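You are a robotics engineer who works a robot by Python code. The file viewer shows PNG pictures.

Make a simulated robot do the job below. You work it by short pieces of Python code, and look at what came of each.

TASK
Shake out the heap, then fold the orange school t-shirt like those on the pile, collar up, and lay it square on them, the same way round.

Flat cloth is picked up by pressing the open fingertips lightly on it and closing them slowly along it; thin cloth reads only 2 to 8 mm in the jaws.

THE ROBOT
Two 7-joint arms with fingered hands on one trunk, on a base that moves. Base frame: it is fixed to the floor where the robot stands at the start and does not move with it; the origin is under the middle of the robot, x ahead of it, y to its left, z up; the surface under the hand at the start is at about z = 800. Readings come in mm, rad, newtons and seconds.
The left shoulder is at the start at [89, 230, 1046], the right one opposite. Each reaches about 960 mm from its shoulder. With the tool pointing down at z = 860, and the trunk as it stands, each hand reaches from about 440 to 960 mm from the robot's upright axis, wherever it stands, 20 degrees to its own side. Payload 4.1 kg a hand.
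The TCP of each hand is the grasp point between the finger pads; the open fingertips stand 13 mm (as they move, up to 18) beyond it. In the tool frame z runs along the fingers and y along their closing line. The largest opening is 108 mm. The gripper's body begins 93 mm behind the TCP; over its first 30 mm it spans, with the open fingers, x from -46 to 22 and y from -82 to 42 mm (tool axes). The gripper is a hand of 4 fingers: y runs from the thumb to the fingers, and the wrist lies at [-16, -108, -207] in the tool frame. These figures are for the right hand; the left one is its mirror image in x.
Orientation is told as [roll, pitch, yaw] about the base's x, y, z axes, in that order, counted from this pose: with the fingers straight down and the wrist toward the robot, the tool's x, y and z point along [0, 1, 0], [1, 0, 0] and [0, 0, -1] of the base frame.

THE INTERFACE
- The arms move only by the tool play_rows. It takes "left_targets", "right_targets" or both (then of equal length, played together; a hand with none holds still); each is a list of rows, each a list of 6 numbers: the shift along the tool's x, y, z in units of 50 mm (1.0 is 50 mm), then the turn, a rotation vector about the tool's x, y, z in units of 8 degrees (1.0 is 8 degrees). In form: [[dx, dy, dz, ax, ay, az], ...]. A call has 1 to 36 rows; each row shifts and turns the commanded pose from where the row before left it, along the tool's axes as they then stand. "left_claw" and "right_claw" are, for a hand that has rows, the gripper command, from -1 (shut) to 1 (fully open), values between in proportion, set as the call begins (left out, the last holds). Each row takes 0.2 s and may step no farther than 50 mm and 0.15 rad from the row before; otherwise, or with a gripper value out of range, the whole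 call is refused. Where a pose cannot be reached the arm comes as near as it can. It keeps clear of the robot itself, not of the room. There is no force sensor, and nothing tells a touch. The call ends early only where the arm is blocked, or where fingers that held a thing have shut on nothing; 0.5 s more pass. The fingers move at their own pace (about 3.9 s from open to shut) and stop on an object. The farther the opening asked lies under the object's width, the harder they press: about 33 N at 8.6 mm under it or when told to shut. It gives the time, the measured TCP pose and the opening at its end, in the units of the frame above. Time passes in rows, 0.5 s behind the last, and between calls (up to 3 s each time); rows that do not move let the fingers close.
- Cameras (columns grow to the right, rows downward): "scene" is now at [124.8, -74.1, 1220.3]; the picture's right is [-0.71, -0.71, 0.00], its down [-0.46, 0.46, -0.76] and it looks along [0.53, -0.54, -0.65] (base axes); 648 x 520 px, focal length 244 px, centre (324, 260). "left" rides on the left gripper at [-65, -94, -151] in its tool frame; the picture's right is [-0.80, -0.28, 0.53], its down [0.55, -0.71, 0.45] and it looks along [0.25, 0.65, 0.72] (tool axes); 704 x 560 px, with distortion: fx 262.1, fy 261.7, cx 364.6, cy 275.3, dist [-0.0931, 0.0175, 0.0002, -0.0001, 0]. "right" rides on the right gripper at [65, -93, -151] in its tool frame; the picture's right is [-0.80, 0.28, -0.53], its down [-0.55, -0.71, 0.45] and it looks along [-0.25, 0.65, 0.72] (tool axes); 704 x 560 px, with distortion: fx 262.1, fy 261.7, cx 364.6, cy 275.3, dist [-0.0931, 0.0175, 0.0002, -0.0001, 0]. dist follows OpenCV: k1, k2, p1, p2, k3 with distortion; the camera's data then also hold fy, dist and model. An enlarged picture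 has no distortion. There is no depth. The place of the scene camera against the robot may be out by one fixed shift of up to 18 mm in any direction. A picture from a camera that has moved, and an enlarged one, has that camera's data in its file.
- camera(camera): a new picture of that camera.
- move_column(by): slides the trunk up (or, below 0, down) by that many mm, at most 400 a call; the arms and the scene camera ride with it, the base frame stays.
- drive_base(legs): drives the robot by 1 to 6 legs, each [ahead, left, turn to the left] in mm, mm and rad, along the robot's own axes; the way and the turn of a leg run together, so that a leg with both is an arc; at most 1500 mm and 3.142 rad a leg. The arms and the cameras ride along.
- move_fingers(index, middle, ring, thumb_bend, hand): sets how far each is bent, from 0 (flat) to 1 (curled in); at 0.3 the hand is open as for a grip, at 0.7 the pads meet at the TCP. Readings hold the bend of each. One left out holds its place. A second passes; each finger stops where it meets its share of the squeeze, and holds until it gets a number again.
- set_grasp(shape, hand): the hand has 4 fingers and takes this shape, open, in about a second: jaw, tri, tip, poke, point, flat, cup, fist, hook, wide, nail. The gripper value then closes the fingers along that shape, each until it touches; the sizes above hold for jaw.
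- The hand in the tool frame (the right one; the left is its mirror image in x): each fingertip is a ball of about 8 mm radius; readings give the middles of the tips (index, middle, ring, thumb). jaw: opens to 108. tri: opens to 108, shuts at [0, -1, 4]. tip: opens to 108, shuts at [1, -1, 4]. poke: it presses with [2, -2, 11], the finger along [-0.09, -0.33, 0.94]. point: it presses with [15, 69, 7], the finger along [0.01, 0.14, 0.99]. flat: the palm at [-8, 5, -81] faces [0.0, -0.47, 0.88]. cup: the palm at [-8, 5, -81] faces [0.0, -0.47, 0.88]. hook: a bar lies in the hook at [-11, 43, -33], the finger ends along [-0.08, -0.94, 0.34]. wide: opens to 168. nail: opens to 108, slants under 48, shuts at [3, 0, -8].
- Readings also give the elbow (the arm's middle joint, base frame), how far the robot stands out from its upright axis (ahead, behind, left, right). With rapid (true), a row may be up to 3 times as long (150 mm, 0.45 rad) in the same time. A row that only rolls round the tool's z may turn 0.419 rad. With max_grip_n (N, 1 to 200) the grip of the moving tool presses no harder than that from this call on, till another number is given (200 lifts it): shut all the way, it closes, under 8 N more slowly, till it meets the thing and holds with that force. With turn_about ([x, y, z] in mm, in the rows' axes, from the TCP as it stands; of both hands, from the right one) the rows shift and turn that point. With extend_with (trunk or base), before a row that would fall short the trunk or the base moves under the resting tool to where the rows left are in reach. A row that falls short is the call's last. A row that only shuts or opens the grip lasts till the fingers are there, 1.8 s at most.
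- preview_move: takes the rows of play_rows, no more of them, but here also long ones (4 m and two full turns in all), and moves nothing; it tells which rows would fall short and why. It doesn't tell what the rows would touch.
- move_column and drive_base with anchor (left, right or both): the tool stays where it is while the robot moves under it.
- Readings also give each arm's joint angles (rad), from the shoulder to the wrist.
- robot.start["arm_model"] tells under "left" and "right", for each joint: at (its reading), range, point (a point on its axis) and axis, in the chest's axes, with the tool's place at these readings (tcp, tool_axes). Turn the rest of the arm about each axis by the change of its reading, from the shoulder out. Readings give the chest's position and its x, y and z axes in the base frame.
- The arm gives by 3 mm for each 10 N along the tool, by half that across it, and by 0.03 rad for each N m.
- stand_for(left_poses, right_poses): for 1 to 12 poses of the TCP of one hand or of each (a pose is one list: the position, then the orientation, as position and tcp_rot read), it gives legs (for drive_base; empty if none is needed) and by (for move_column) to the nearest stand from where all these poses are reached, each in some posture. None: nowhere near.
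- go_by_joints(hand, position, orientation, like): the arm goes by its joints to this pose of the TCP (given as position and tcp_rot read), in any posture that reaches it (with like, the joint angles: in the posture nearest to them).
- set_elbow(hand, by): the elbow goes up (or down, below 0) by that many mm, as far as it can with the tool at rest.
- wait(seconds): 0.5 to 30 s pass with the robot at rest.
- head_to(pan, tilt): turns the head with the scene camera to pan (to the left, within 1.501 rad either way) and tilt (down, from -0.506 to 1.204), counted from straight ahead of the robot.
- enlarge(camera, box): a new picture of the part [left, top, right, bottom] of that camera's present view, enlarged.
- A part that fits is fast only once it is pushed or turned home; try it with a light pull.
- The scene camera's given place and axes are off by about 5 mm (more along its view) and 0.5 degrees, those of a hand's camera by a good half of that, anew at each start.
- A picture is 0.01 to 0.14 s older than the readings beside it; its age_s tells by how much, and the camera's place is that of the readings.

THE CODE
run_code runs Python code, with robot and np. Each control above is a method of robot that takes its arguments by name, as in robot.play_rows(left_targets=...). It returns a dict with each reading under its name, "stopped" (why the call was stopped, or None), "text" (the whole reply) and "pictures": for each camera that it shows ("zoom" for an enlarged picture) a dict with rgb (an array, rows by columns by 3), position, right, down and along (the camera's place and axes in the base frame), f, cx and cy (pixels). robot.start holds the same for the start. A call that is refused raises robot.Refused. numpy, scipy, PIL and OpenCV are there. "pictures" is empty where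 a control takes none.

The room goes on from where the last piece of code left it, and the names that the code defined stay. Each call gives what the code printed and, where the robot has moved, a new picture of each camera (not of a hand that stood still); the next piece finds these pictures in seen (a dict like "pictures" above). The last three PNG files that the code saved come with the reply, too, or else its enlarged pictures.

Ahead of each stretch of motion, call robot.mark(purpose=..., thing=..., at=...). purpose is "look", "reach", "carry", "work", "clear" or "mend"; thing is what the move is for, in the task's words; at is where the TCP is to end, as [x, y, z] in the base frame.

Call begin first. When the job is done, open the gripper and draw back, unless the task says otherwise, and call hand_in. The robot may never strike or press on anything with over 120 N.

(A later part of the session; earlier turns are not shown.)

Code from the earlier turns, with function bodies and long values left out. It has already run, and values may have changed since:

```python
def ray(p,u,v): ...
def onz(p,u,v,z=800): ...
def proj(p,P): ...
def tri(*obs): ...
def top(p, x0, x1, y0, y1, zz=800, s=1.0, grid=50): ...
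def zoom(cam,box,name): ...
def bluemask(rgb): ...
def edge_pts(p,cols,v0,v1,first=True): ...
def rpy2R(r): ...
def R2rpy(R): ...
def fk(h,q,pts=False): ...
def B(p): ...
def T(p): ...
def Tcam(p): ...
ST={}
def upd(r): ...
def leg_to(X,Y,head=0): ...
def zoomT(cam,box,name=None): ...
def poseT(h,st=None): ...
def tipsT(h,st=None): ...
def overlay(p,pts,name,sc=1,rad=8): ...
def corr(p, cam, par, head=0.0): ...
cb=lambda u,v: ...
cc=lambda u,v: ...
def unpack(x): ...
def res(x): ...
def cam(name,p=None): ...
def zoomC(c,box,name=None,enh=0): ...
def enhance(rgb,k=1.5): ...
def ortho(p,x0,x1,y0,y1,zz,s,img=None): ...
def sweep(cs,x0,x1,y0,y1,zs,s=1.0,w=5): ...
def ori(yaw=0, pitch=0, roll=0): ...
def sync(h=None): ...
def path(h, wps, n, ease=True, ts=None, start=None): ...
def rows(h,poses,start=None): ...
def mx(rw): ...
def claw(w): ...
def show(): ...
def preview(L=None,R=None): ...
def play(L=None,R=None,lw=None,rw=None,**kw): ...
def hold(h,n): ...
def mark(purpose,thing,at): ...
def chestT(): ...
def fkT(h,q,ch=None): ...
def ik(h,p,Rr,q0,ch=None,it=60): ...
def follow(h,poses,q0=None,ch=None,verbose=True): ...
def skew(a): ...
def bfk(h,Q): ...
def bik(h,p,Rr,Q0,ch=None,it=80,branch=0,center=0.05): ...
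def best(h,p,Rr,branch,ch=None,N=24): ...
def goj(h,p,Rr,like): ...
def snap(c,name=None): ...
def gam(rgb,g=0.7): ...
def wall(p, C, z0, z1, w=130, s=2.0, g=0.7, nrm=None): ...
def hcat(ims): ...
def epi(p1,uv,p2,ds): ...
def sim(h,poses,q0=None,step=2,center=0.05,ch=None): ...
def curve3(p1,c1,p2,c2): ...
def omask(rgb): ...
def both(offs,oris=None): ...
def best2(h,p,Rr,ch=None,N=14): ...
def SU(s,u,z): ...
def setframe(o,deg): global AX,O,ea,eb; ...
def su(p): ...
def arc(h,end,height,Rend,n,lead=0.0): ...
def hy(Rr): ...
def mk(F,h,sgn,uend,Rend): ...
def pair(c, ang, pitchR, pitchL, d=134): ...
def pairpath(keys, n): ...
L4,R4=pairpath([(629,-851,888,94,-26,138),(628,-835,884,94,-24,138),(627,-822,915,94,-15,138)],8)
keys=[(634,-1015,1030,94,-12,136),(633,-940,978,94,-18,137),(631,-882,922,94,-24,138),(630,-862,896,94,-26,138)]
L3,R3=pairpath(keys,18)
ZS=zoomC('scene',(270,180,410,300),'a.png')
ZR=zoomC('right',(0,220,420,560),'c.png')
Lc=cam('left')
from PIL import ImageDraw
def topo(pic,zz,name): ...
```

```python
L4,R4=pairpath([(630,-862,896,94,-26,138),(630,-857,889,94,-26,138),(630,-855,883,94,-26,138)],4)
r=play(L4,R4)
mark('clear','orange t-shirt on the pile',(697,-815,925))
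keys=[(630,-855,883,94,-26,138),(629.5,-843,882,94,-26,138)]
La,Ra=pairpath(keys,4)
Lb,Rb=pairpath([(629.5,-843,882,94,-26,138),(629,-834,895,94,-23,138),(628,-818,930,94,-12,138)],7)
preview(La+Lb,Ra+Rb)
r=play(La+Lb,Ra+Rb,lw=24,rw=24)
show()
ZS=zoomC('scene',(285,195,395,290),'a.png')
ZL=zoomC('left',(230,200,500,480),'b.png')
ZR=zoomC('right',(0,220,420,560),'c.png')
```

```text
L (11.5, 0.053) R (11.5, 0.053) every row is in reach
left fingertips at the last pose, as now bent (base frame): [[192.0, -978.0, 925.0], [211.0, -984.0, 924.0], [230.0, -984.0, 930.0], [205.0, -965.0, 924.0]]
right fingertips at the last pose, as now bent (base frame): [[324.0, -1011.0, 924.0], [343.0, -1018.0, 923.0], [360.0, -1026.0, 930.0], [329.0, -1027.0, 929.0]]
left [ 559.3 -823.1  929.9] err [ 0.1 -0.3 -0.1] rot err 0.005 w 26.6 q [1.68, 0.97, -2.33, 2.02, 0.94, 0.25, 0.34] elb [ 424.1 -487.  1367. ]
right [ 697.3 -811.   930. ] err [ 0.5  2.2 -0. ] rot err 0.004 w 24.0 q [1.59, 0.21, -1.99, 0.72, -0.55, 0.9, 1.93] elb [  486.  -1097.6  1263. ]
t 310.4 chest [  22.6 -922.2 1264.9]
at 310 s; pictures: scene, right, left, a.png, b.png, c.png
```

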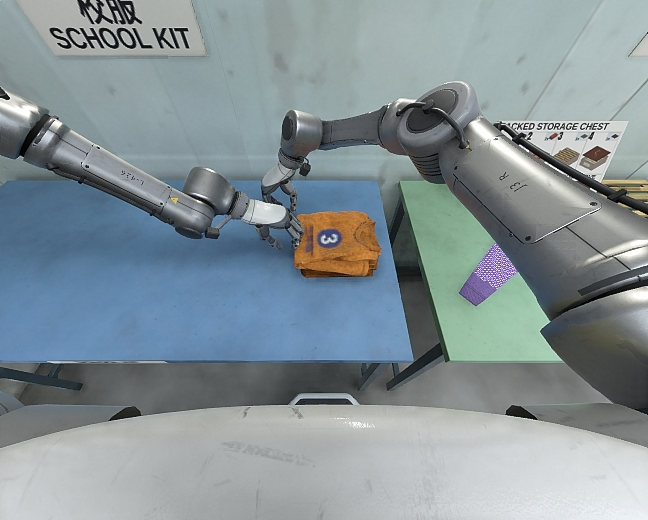

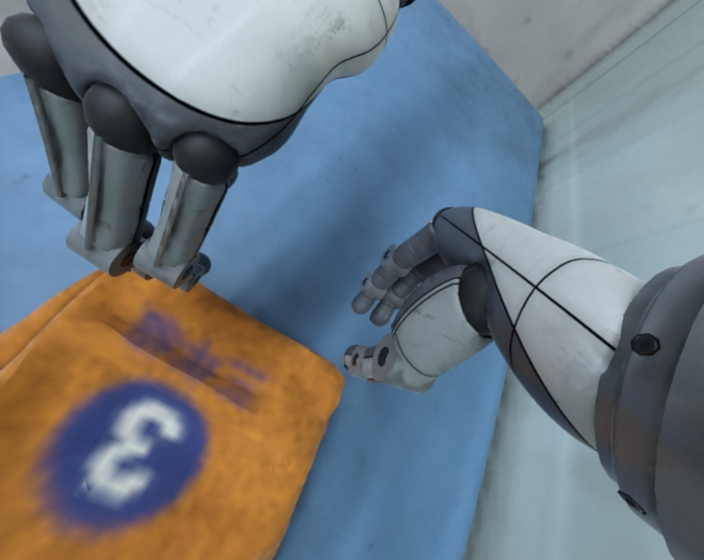

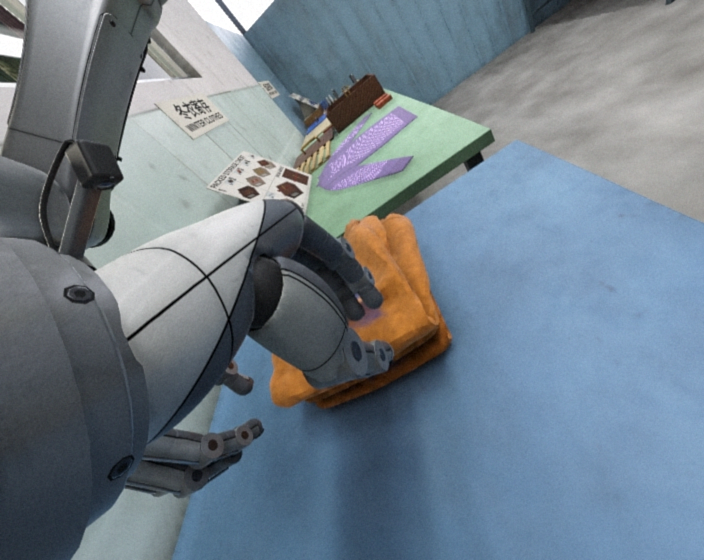

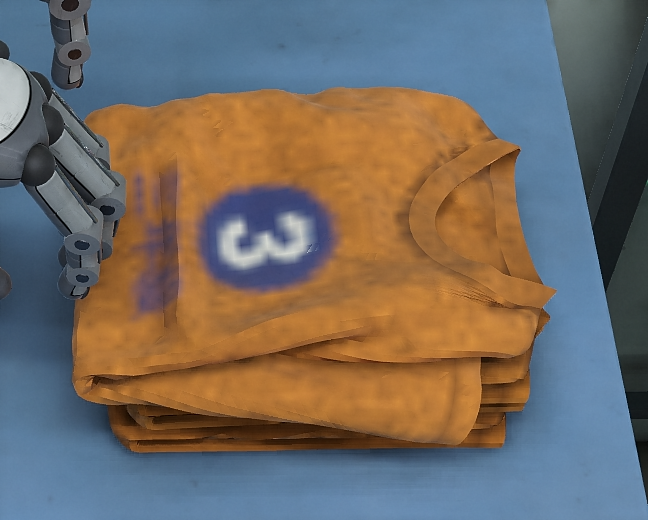

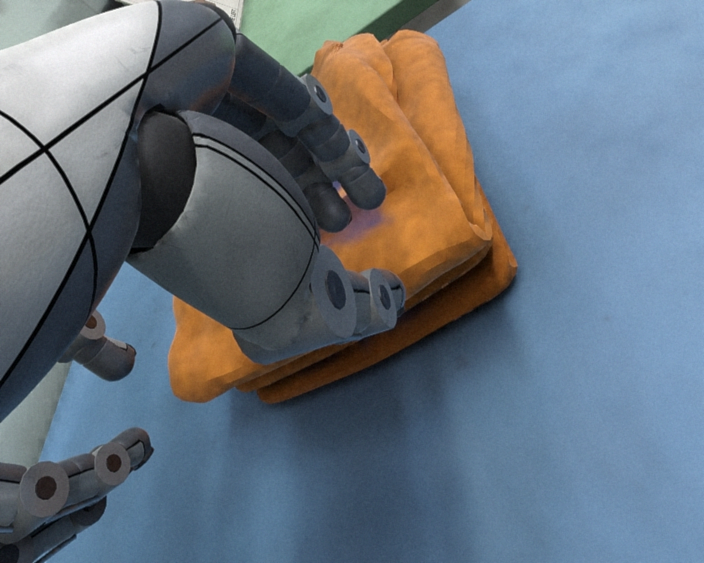

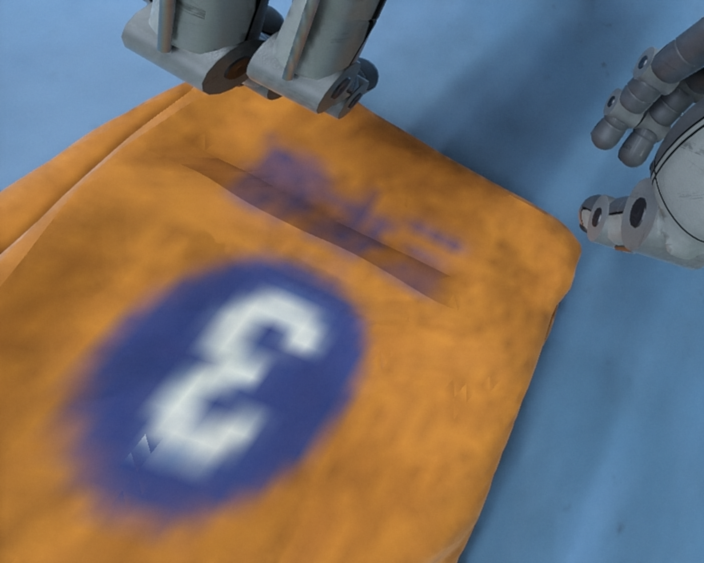

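```python
print('3',tri((ZS,266,237),(ZR,232,385)))
print('near fold corner',tri((ZS,82,385),(ZL,487,236)))
print('far fold corner',tri((ZS,88,118),(ZR,577,245),(ZL,185,398)))
print('hem near',tri((ZS,462,440),(ZL,432,42)))
print('near shoulder',tri((ZS,518,352),(ZL,368,35)))
print('near collar',tri((ZS,556,291),(ZL,328,42)))
topo(ZS,878,'a.png')
Z2=zoomC('scene',(330,250,390,290),'b.png')
Z3=zoomC('left',(335,200,445,310),'c.png')
```

```text
3 (array([ 625.6, -942.8,  880.8]), [1.5, 1.5])
near fold corner (array([ 527.1, -843.9,  876.1]), [2.1, 2.1])
far fold corner (array([ 722.1, -836.7,  876.2]), [0.3, 1.7, 1.8])
hem near (array([  510.7, -1042.9,   854.3]), [1.7, 1.7])
near shoulder (array([  551.8, -1073.5,   876. ]), [1.9, 1.9])
near collar (array([  588. , -1097.6,   881.3]), [1.7, 1.7])
at 310 s; pictures: a.png, b.png, c.png
```

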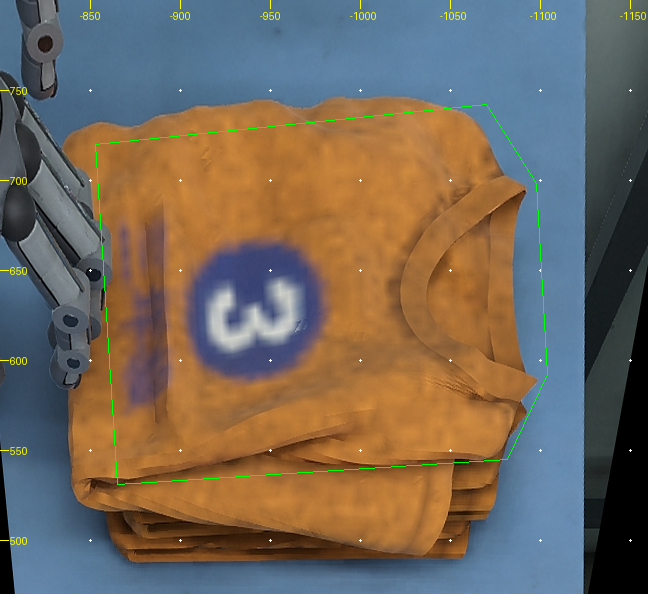

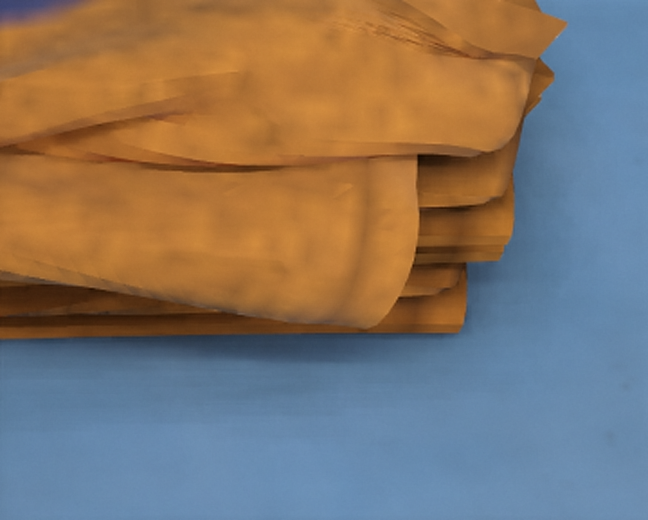

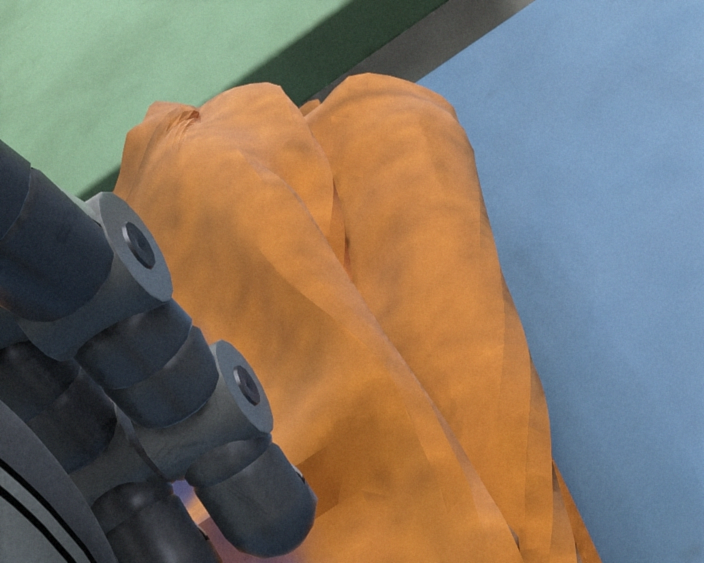

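```python
TL=path('left',[(np.array([470,-870,935.]),ori(-50,6,0)),(np.array([385,-985,895.]),ori(-10,0,0))],16)
TR=path('right',[(np.array([650,-940,955.]),ori(87,0,0)),(np.array([570,-1066,915.]),ori(78,12,0))],16)
preview(TL,TR)
X1=path('left',[(np.array([435,-992,850.]),ori(-10,2,0)),(np.array([485,-992,848.]),ori(-10,2,0))],6,start=TL[-1])
X2=path('right',[(np.array([570,-1066,875.]),ori(78,12,0)),(np.array([575,-1055,915.]),ori(78,12,0))],6,start=TR[-1])
preview(TL+X1,TR+X2)
sim('left',TL+X1,step=4); print(); sim('right',TR+X2,step=4)
```

```text
L (23.1, 0.099) R (22.4, 0.038) every row is in reach
left fingertips at the last pose, as now bent (base frame): [[-7.0, -1075.0, 890.0], [2.0, -1060.0, 890.0], [12.0, -1044.0, 894.0], [-37.0, -1045.0, 891.0]]
right fingertips at the last pose, as now bent (base frame): [[125.0, -1181.0, 914.0], [139.0, -1191.0, 915.0], [154.0, -1202.0, 919.0], [110.0, -1219.0, 908.0]]
L (26.8, 0.099) R (22.4, 0.038) every row is in reach
left fingertips at the last pose, as now bent (base frame): [[83.0, -1119.0, 844.0], [92.0, -1105.0, 844.0], [102.0, -1089.0, 848.0], [53.0, -1090.0, 844.0]]
right fingertips at the last pose, as now bent (base frame): [[134.0, -1173.0, 914.0], [148.0, -1183.0, 915.0], [163.0, -1194.0, 919.0], [119.0, -1210.0, 908.0]]
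3 [ 519. -838.  934.] [1.13, 1.12, -1.62, 2.26, 0.73, -0.41, 0.53] [0.] [0.26] [ 366. -401. 1234.]
7 [ 466. -874.  935.] [0.89, 0.94, -1.45, 2.45, 0.3, -1.05, 1.08] [0.] [0.06] [ 362. -429. 1138.]
11 [ 416. -932.  918.] [0.83, 0.57, -1.53, 2.46, 0.13, -1.67, 1.46] [0.] [0.06] [ 386. -541. 1049.]
15 [ 385. -985.  895.] [0.88, 0.3, -1.63, 2.33, 0.18, -1.96, 1.82] [0.] [0.04] [ 401. -642. 1029.]
19 [ 453. -992.  849.] [0.97, 0.36, -1.69, 2.12, 0.19, -1.69, 1.85] [0.] [0.32] [ 423. -627. 1060.]
21 [ 485. -992.  848.] [0.99, 0.38, -1.66, 2.06, 0.22, -1.61, 1.81] [0.] [0.4] [ 429. -622. 1071.]

3 [ 679. -870.  947.] [1.52, 0.47, -1.79, 1.04, -0.76, 0.81, 2.04] [0.] [0.77] [  493. -1195.  1271.]
7 [ 646. -947.  955.] [1.41, 0.76, -1.69, 1.36, -0.82, 0.68, 2.06] [0.] [0.87] [  462. -1308.  1268.]
11 [  604. -1019.   939.] [1.23, 1.0, -1.61, 1.59, -0.83, 0.54, 1.98] [0.] [0.92] [  405. -1399.  1246.]
15 [  570. -1066.   915.] [1.03, 1.13, -1.51, 1.7, -0.78, 0.47, 1.83] [0.] [0.81] [  350. -1448.  1217.]
19 [  571. -1063.   884.] [0.98, 1.08, -1.51, 1.65, -0.78, 0.45, 1.79] [0.] [0.86] [  352. -1441.  1194.]
21 [  575. -1055.   915.] [1.05, 1.1, -1.53, 1.69, -0.79, 0.46, 1.86] [0.] [0.83] [  359. -1441.  1216.]
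at 310 s; pictures: scene
```

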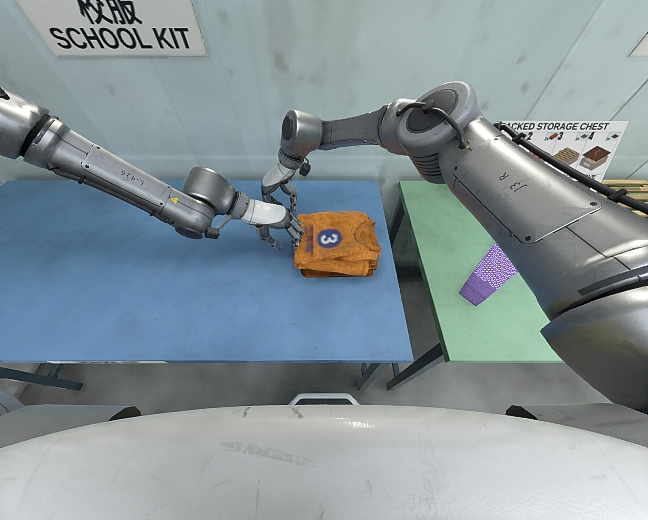

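```python
TL=path('left',[(np.array([490,-880,930.]),ori(-55,6,0)),(np.array([418,-988,888.]),ori(-15,0,0))],16)
TR=path('right',[(np.array([650,-940,955.]),ori(87,0,0)),(np.array([570,-1068,912.]),ori(78,12,0))],16)
preview(TL,TR)
mark('mend','orange t-shirt: tuck in the edge that sticks out',(570,-1068,875))
r=play(TL,TR,rw=26)
upd(robot.set_grasp(shape='flat',hand='left'))
show()
print(ST['left_fingertips']); print(tipsT('left')); print(tipsT('right'))
ZS=zoomC('scene',(285,195,415,310),'a.png')
snap('left','b.png')
ZR=zoomC('right',(230,230,480,450),'c.png')
```

```text
L (19.4, 0.093) R (22.6, 0.038) every row is in reach
left fingertips at the last pose, as now bent (base frame): [[21.0, -1091.0, 884.0], [31.0, -1078.0, 884.0], [43.0, -1063.0, 888.0], [-6.0, -1059.0, 885.0]]
right fingertips at the last pose, as now bent (base frame): [[124.0, -1183.0, 911.0], [139.0, -1193.0, 912.0], [153.0, -1204.0, 916.0], [109.0, -1221.0, 905.0]]
left [ 419.1 -987.7  887.9] err [ 1.1  0.3 -0.1] rot err 0.004 w 103.7 q [0.79, 0.35, -1.51, 2.26, 0.12, -1.83, 1.57] elb [ 375.5 -620.7 1011. ]
right [  569.5 -1068.1   912.3] err [-0.5 -0.1  0.3] rot err 0.006 w 25.4 q [1.14, 1.13, -1.68, 1.73, -0.61, 0.39, 1.7] elb [  358.6 -1446.7  1240. ]
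t 315.6 chest [  20.9 -925.2 1265.5]
[[-12.8, 100.5, -22.2], [11.1, 111.9, -17.3], [34.8, 100.8, -20.6], [-14.3, 51.9, -27.8]]
[[  512.8 -1025.8   910.4]
 [  530.  -1005.7   905.5]
 [  525.3  -979.9   908.8]
 [  465.5 -1014.8   915.9]]
[[  566.1 -1044.7   911.8]
 [  583.3 -1049.2   912.9]
 [  601.3 -1054.3   916.5]
 [  565.9 -1087.4   904.9]]
at 316 s; pictures: scene, right, left, a.png, b.png, c.png
```

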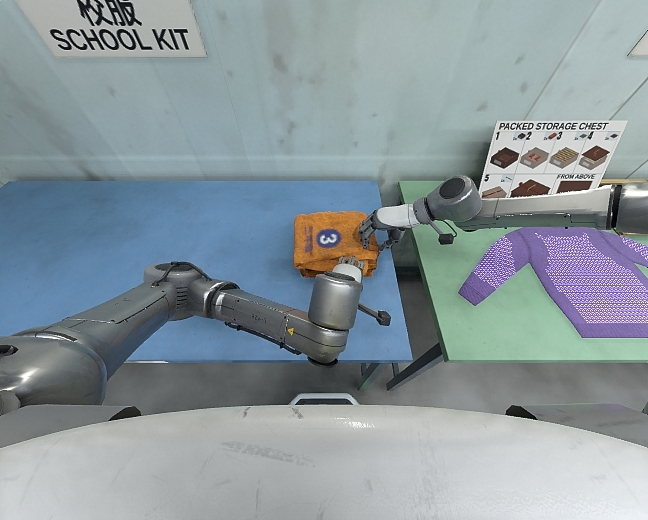

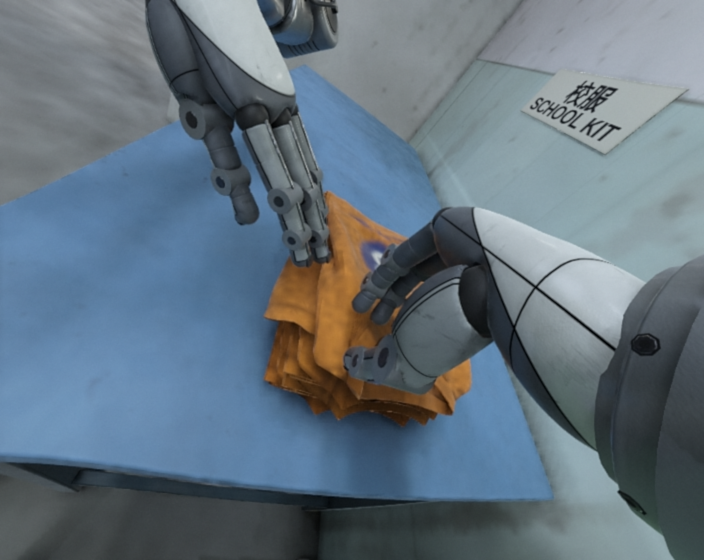

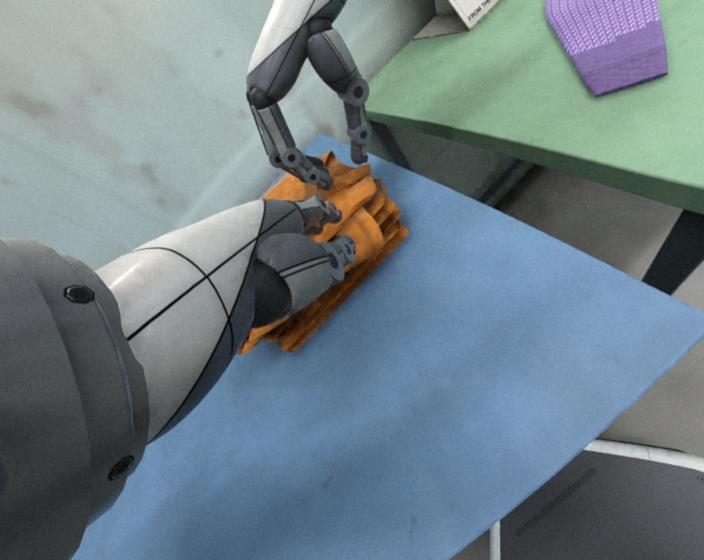

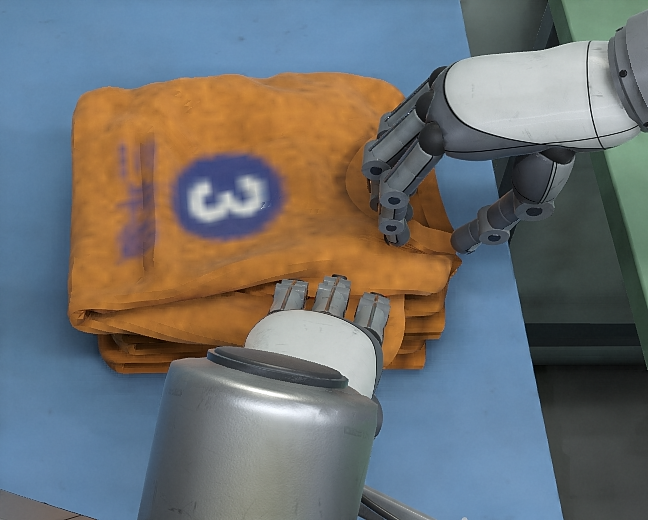

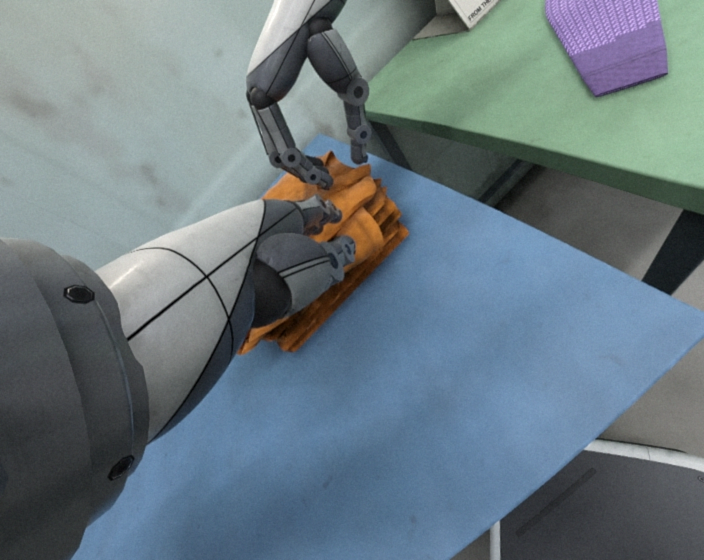

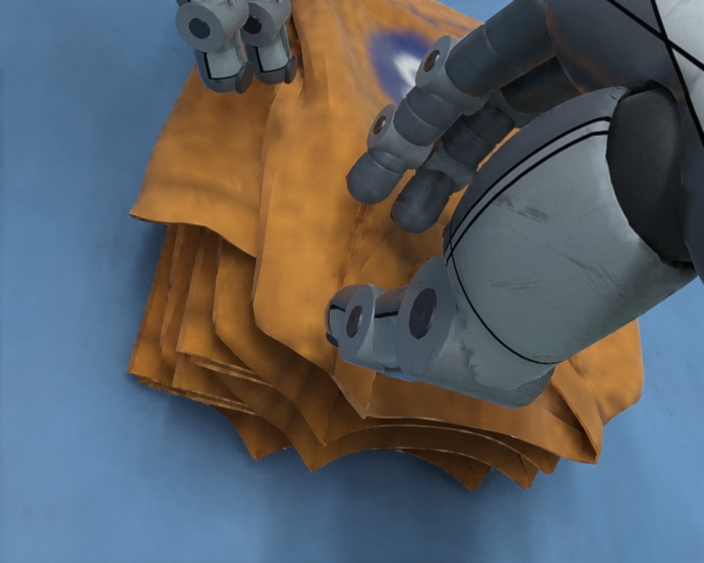

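```python
ZL=zoomC('left',(320,145,425,275),'b.png')
Z4=zoomC('right',(255,280,375,400),'c.png')
Z5=zoomC('scene',(345,235,395,280),'a.png')
```

```text
at 316 s; pictures: b.png, c.png, a.png
```

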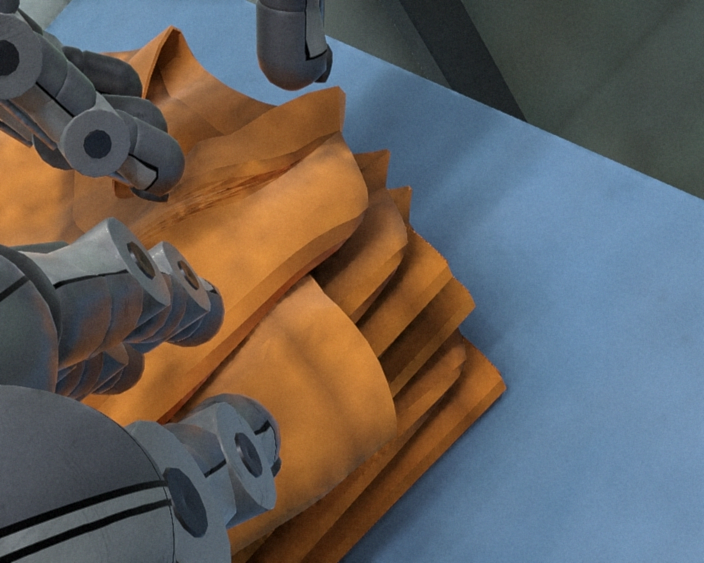

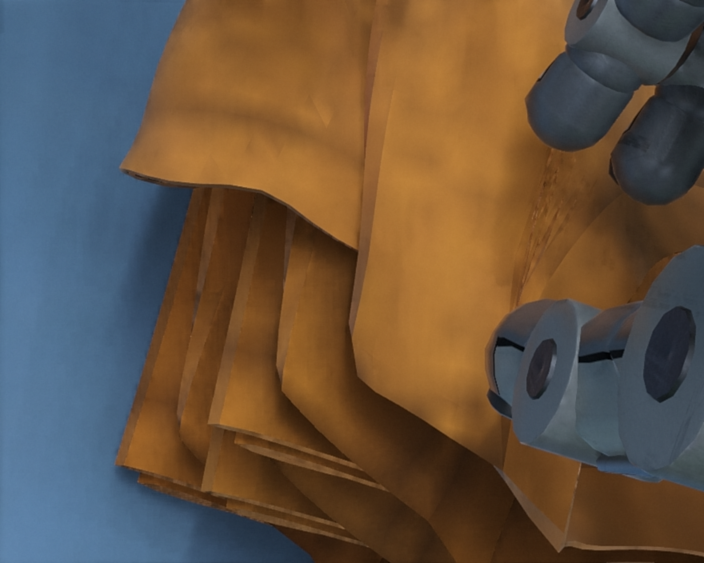

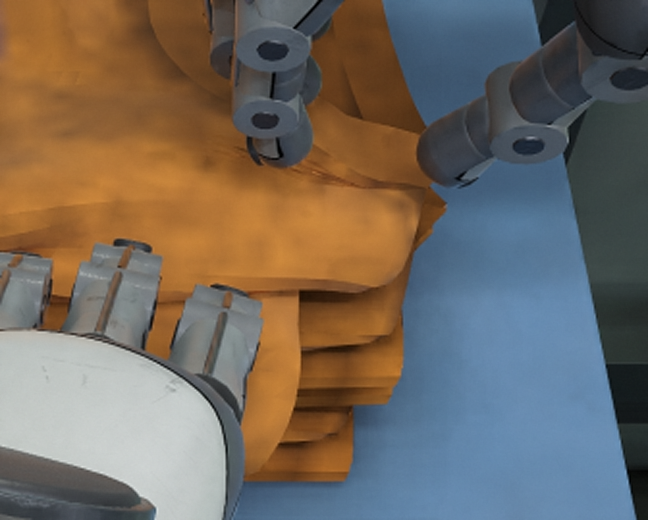

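```python
print('hem nose',tri((Z4,122,168),(ZL,394,438),(Z5,255,475)))
print('hem top mid',tri((Z4,265,192),(ZL,375,355),(Z5,299,365)))
print('hem at print edge',tri((Z4,357,250),(ZL,312,276)))
print('shoulder corner',tri((Z4,358,376),(ZL,368,205),(Z5,403,272)))
print('shoulder/collar',tri((Z4,500,467),(ZL,340,135),(Z5,424,190)))
print('collar pt',tri((Z4,560,550),(ZL,340,87)))
print('pile sh corner',tri((Z4,283,390),(ZL,407,240),(Z5,392,332)))
print('pile hem corner',tri((Z4,210,423),(ZL,473,298),(Z5,392,400)))
print('pile collar',tri((ZL,389,151),(Z5,446,205)))
print('bottom corner',tri((Z4,117,463),(ZL,506,385),(Z5,349,479)))
```

```text
hem nose (array([  513.2, -1041.4,   846.4]), [2.2, 0.6, 2.6])
hem top mid (array([  532.9, -1051.3,   861.4]), [6.5, 6.1, 2.5])
hem at print edge (array([  553.3, -1056.4,   870.8]), [0.1, 0.1])
shoulder corner (array([  555.5, -1080.2,   872.1]), [1.0, 0.4, 1.1])
shoulder/collar (array([  580.1, -1089.7,   876.2]), [1.5, 1.1, 2.4])
collar pt (array([  591.7, -1101.3,   880. ]), [0.4, 0.4])
pile sh corner (array([  547.1, -1079.9,   860.1]), [1.6, 1.3, 2.4])
pile hem corner (array([  540.3, -1081.6,   838.9]), [5.0, 3.1, 2.4])
pile collar (array([  585.8, -1099.5,   858.3]), [0.9, 0.9])
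bottom corner (array([  537. , -1075.8,   805.6]), [2.3, 1.2, 2.6])
at 316 s; pictures: none, as the robot has not moved
```

```python
R19=ori(78,19,0)
D=path('right',[(np.array([565.5,-1078,895.]),R19),(np.array([565.5,-1077,879.5]),R19)],6)
r=play(None,D)
print(tipsT('right'))
ZL=zoomC('left',(310,145,425,275),'a.png')
D=path('right',[(np.array([568,-1065.5,877]),R19)],5,ease=False); D+=[D[-1]]*2
r=play(None,D,rw=0,max_grip_n=12)
show(); print(ST['right_fingertips'])
ZL=zoomC('left',(310,145,425,275),'b.png')
Z4=zoomC('right',(245,260,425,430),'c.png')
```

```text
[[  562.1 -1053.1   881.4]
 [  579.1 -1057.9   882.5]
 [  597.  -1063.6   885.9]
 [  561.7 -1094.7   869.4]]
left [ 419.  -987.8  887.9] err [ 1.   0.2 -0.1] rot err 0.004 w 103.7 q [0.79, 0.35, -1.51, 2.26, 0.12, -1.83, 1.57] elb [ 375.5 -620.7 1011. ]
right [  567.5 -1066.3   878.2] err [-0.5 -0.8  1.2] rot err 0.007 w 0.3 q [0.9, 1.09, -1.49, 1.68, -0.51, 0.41, 1.48] elb [  331.2 -1453.7  1177. ]
t 319.9 chest [  20.4 -925.6 1265.5]
[[8.3, -0.7, 3.0], [-10.2, 3.1, 4.5], [-27.4, 0.4, 0.7], [-0.6, -16.4, 3.0]]
at 321 s; pictures: scene, right, a.png, b.png, c.png
```

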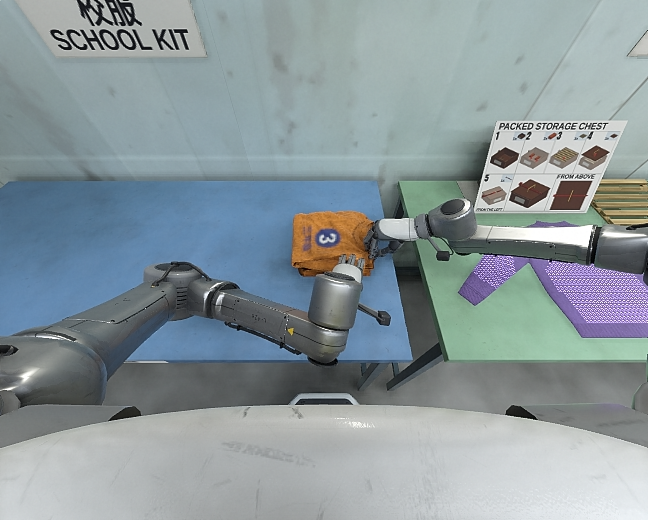

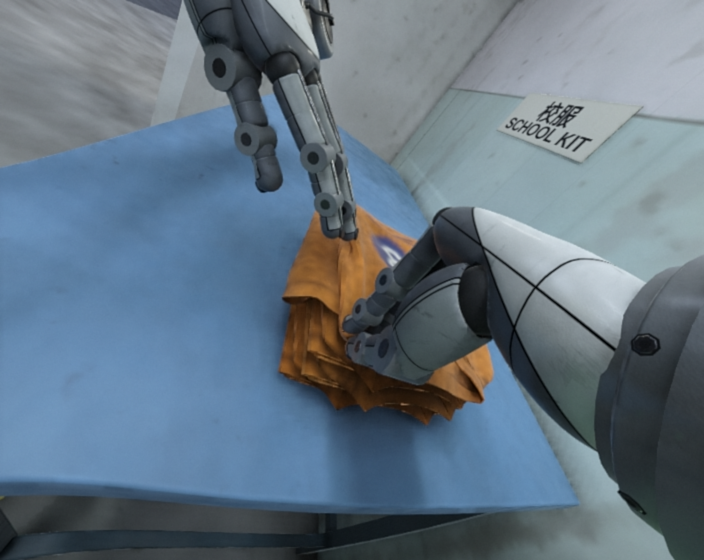

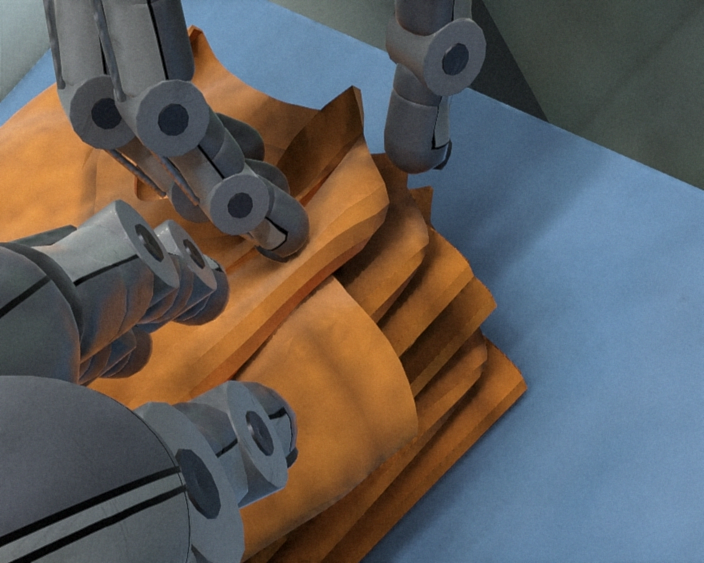

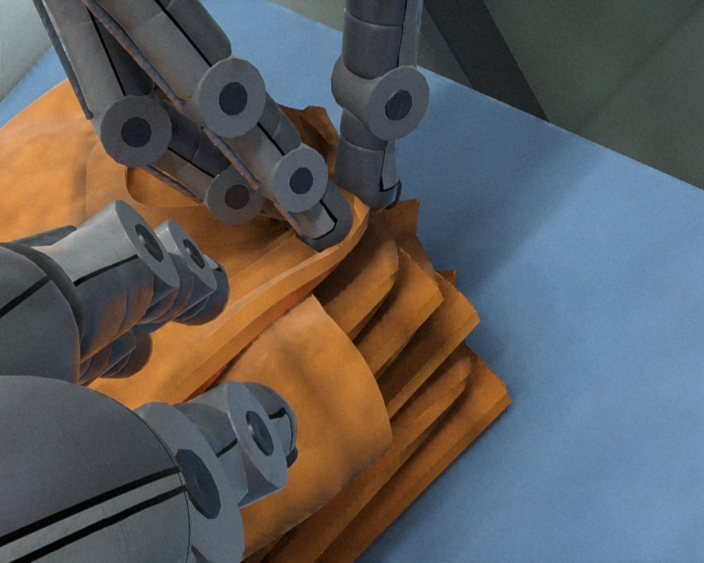

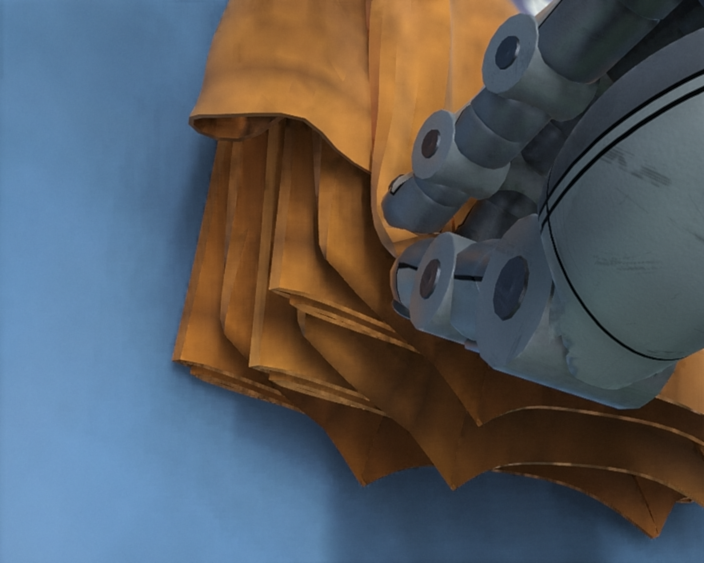

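```python
print('bottom corner',tri((Z4,173,360),(ZL,511,398)))
print('pile hem corner',tri((Z4,271,289),(ZL,479,318)))
print('pile collar',tri((Z4,478,428),(ZL,416,200)))
print('hem nose',tri((Z4,191,122),(ZL,390,452)))
ZS2=zoomC('scene',(285,195,415,310),'a.png')
print(tipsT('right'))
from PIL import Image
a=np.asarray(ZS['rgb']).astype(float); b=np.asarray(ZS2['rgb']).astype(float)
Image.fromarray(np.dstack([a[...,0],b[...,0],b[...,0]]).astype(np.uint8)).save('b.png')
```

```text
bottom corner (array([  538.5, -1070.4,   806.8]), [0.7, 0.7])
pile hem corner (array([  540.1, -1074.3,   842.6]), [6.0, 6.0])
pile collar (array([  594.8, -1093.1,   844.8]), [5.3, 5.3])
hem nose (array([  517.7, -1033.4,   846. ]), [0.6, 0.6])
[[  559.5 -1064.2   875.2]
 [  578.4 -1064.2   874.9]
 [  594.4 -1071.6   877.6]
 [  565.  -1080.6   870.1]]
at 321 s; pictures: a.png, b.png
```

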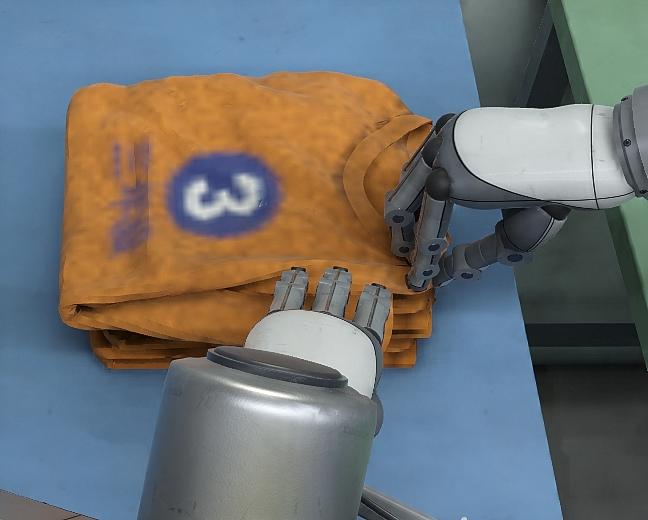

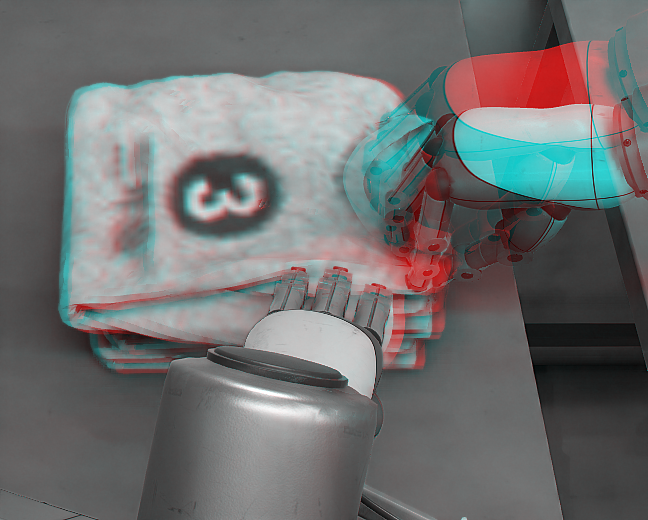

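```python
D=path('right',[(np.array([568,-1065.5,892.]),R19),(np.array([573,-1062,920.]),ori(78,14,0))],7)
r=play(None,D)
show(); print(ST['right_fingertips'])
ZL=zoomC('left',(290,135,425,285),'b.png')
Z4=zoomC('right',(225,230,425,430),'c.png')
ZS=zoomC('scene',(285,195,415,310),'a.png')
```

```text
left [ 419.  -987.8  888. ] err [1.  0.2 0. ] rot err 0.004 w 103.7 q [0.79, 0.35, -1.51, 2.26, 0.12, -1.83, 1.57] elb [ 375.9 -621.6 1011. ]
right [  572.2 -1061.7   920.3] err [-0.8  0.3  0.3] rot err 0.003 w 0.0 q [1.12, 1.14, -1.65, 1.74, -0.58, 0.38, 1.67] elb [  354.9 -1448.2  1235. ]
t 322.9 chest [  20.9 -925.2 1265.5]
[[8.6, 0.6, 3.2], [-11.0, 0.2, 4.5], [-27.4, 0.4, 0.7], [-0.4, -12.8, 2.8]]
at 323 s; pictures: scene, right, b.png, c.png, a.png
```

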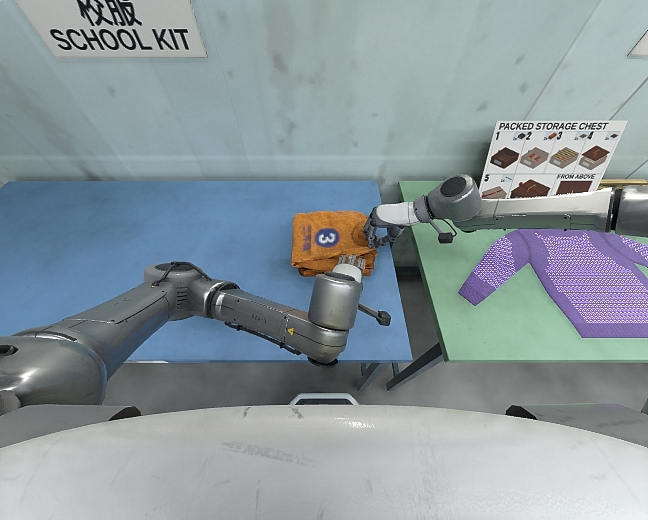

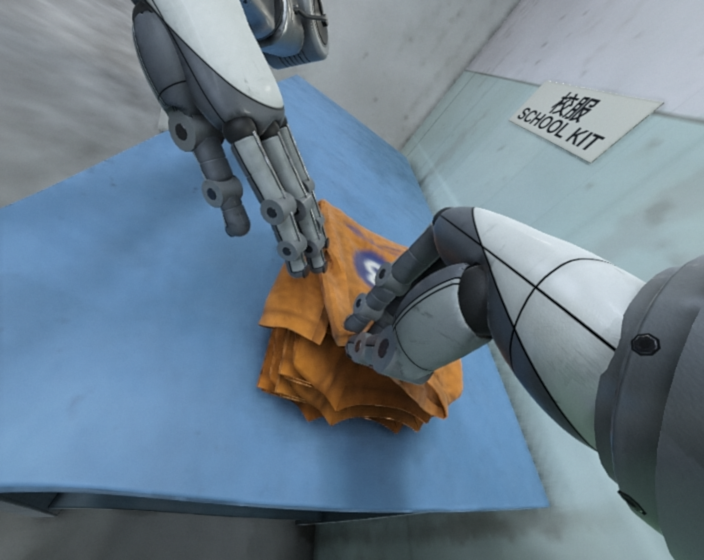

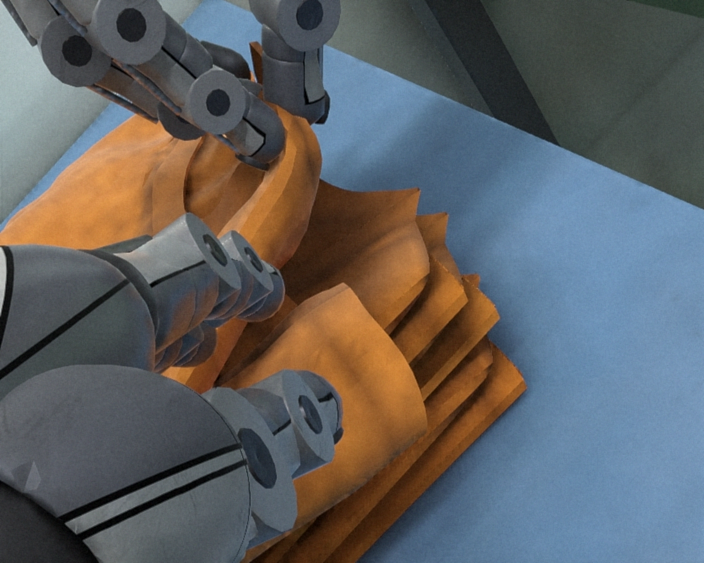

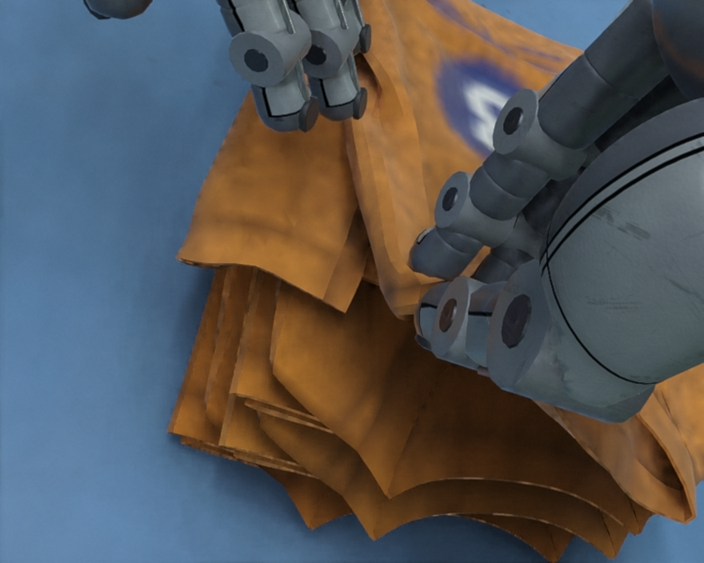

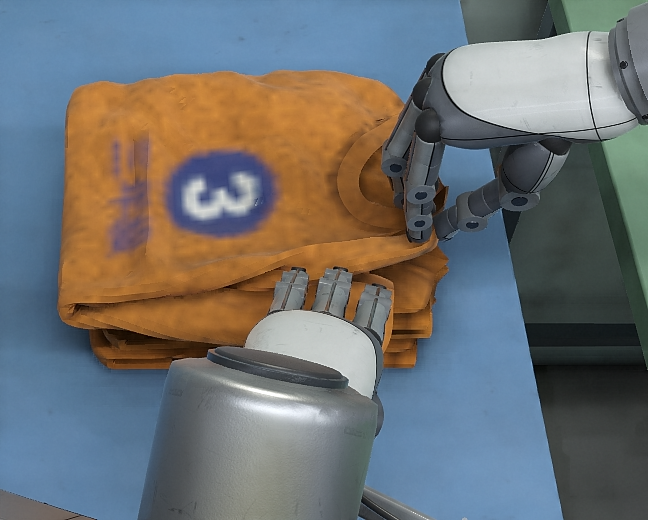

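```python
print('seam corner',tri((Z4,345,312),(ZL,345,283)))
print('nose',tri((Z4,177,258),(ZL,426,432)))
print('pile collar',tri((Z4,389,496),(ZL,419,189)))
print('pile sh',tri((Z4,272,368),(ZL,430,268)))
RL=ori(-15,0,0)
DL=path('left',[(np.array([421,-1004,867.]),RL),(np.array([435,-1008,856.5]),RL),(np.array([460,-1008,856.5]),RL)],14)
DR=path('right',[(np.array([580,-1058,933.]),ori(78,12,0))],6); DR+=[DR[-1]]*8
preview(DL,DR)
mark('mend','orange t-shirt: tuck in the edge that sticks out',(485,-1008,857))
r=play(DL,DR)
show(); print(tipsT('left'))
ZL=zoomC('left',(270,140,425,300),'b.png')
Z4=zoomC('right',(225,230,425,430),'c.png')
ZS=zoomC('scene',(285,195,415,310),'a.png')
```

```text
seam corner (array([  565.9, -1049.8,   869.6]), [1.0, 1.0])
nose (array([  517.8, -1033.8,   844.7]), [0.8, 0.8])
pile collar (array([  594.5, -1092.9,   854.2]), [0.5, 0.5])
pile sh (array([  548.6, -1070.4,   862.7]), [1.0, 1.0])
L (6.9, 0.0) R (3.6, 0.008) every row is in reach
left fingertips at the last pose, as now bent (base frame): [[116.0, -1181.0, 883.0], [139.0, -1169.0, 877.0], [146.0, -1144.0, 881.0], [75.0, -1151.0, 886.0]]
right fingertips at the last pose, as now bent (base frame): [[127.0, -1193.0, 929.0], [141.0, -1204.0, 929.0], [156.0, -1214.0, 932.0], [125.0, -1209.0, 927.0]]
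left [  461.  -1007.8   855.8] err [ 1.   0.2 -0.7] rot err 0.003 w 103.7 q [0.81, 0.33, -1.49, 2.09, 0.14, -1.68, 1.54] elb [ 382.1 -628.8 1013. ]
right [  579.3 -1057.7   933. ] err [-0.7  0.3  0. ] rot err 0.006 w 0.0 q [1.2, 1.13, -1.7, 1.74, -0.59, 0.39, 1.74] elb [  365.3 -1441.8  1253. ]
t 326.2 chest [  21.1 -925.3 1264.1]
[[  558.8 -1046.7   882.3]
 [  574.9 -1026.2   877.2]
 [  571.2 -1001.3   881.5]
 [  508.7 -1035.1   886.4]]
at 326 s; pictures: scene, right, left, b.png, c.png, a.png
```

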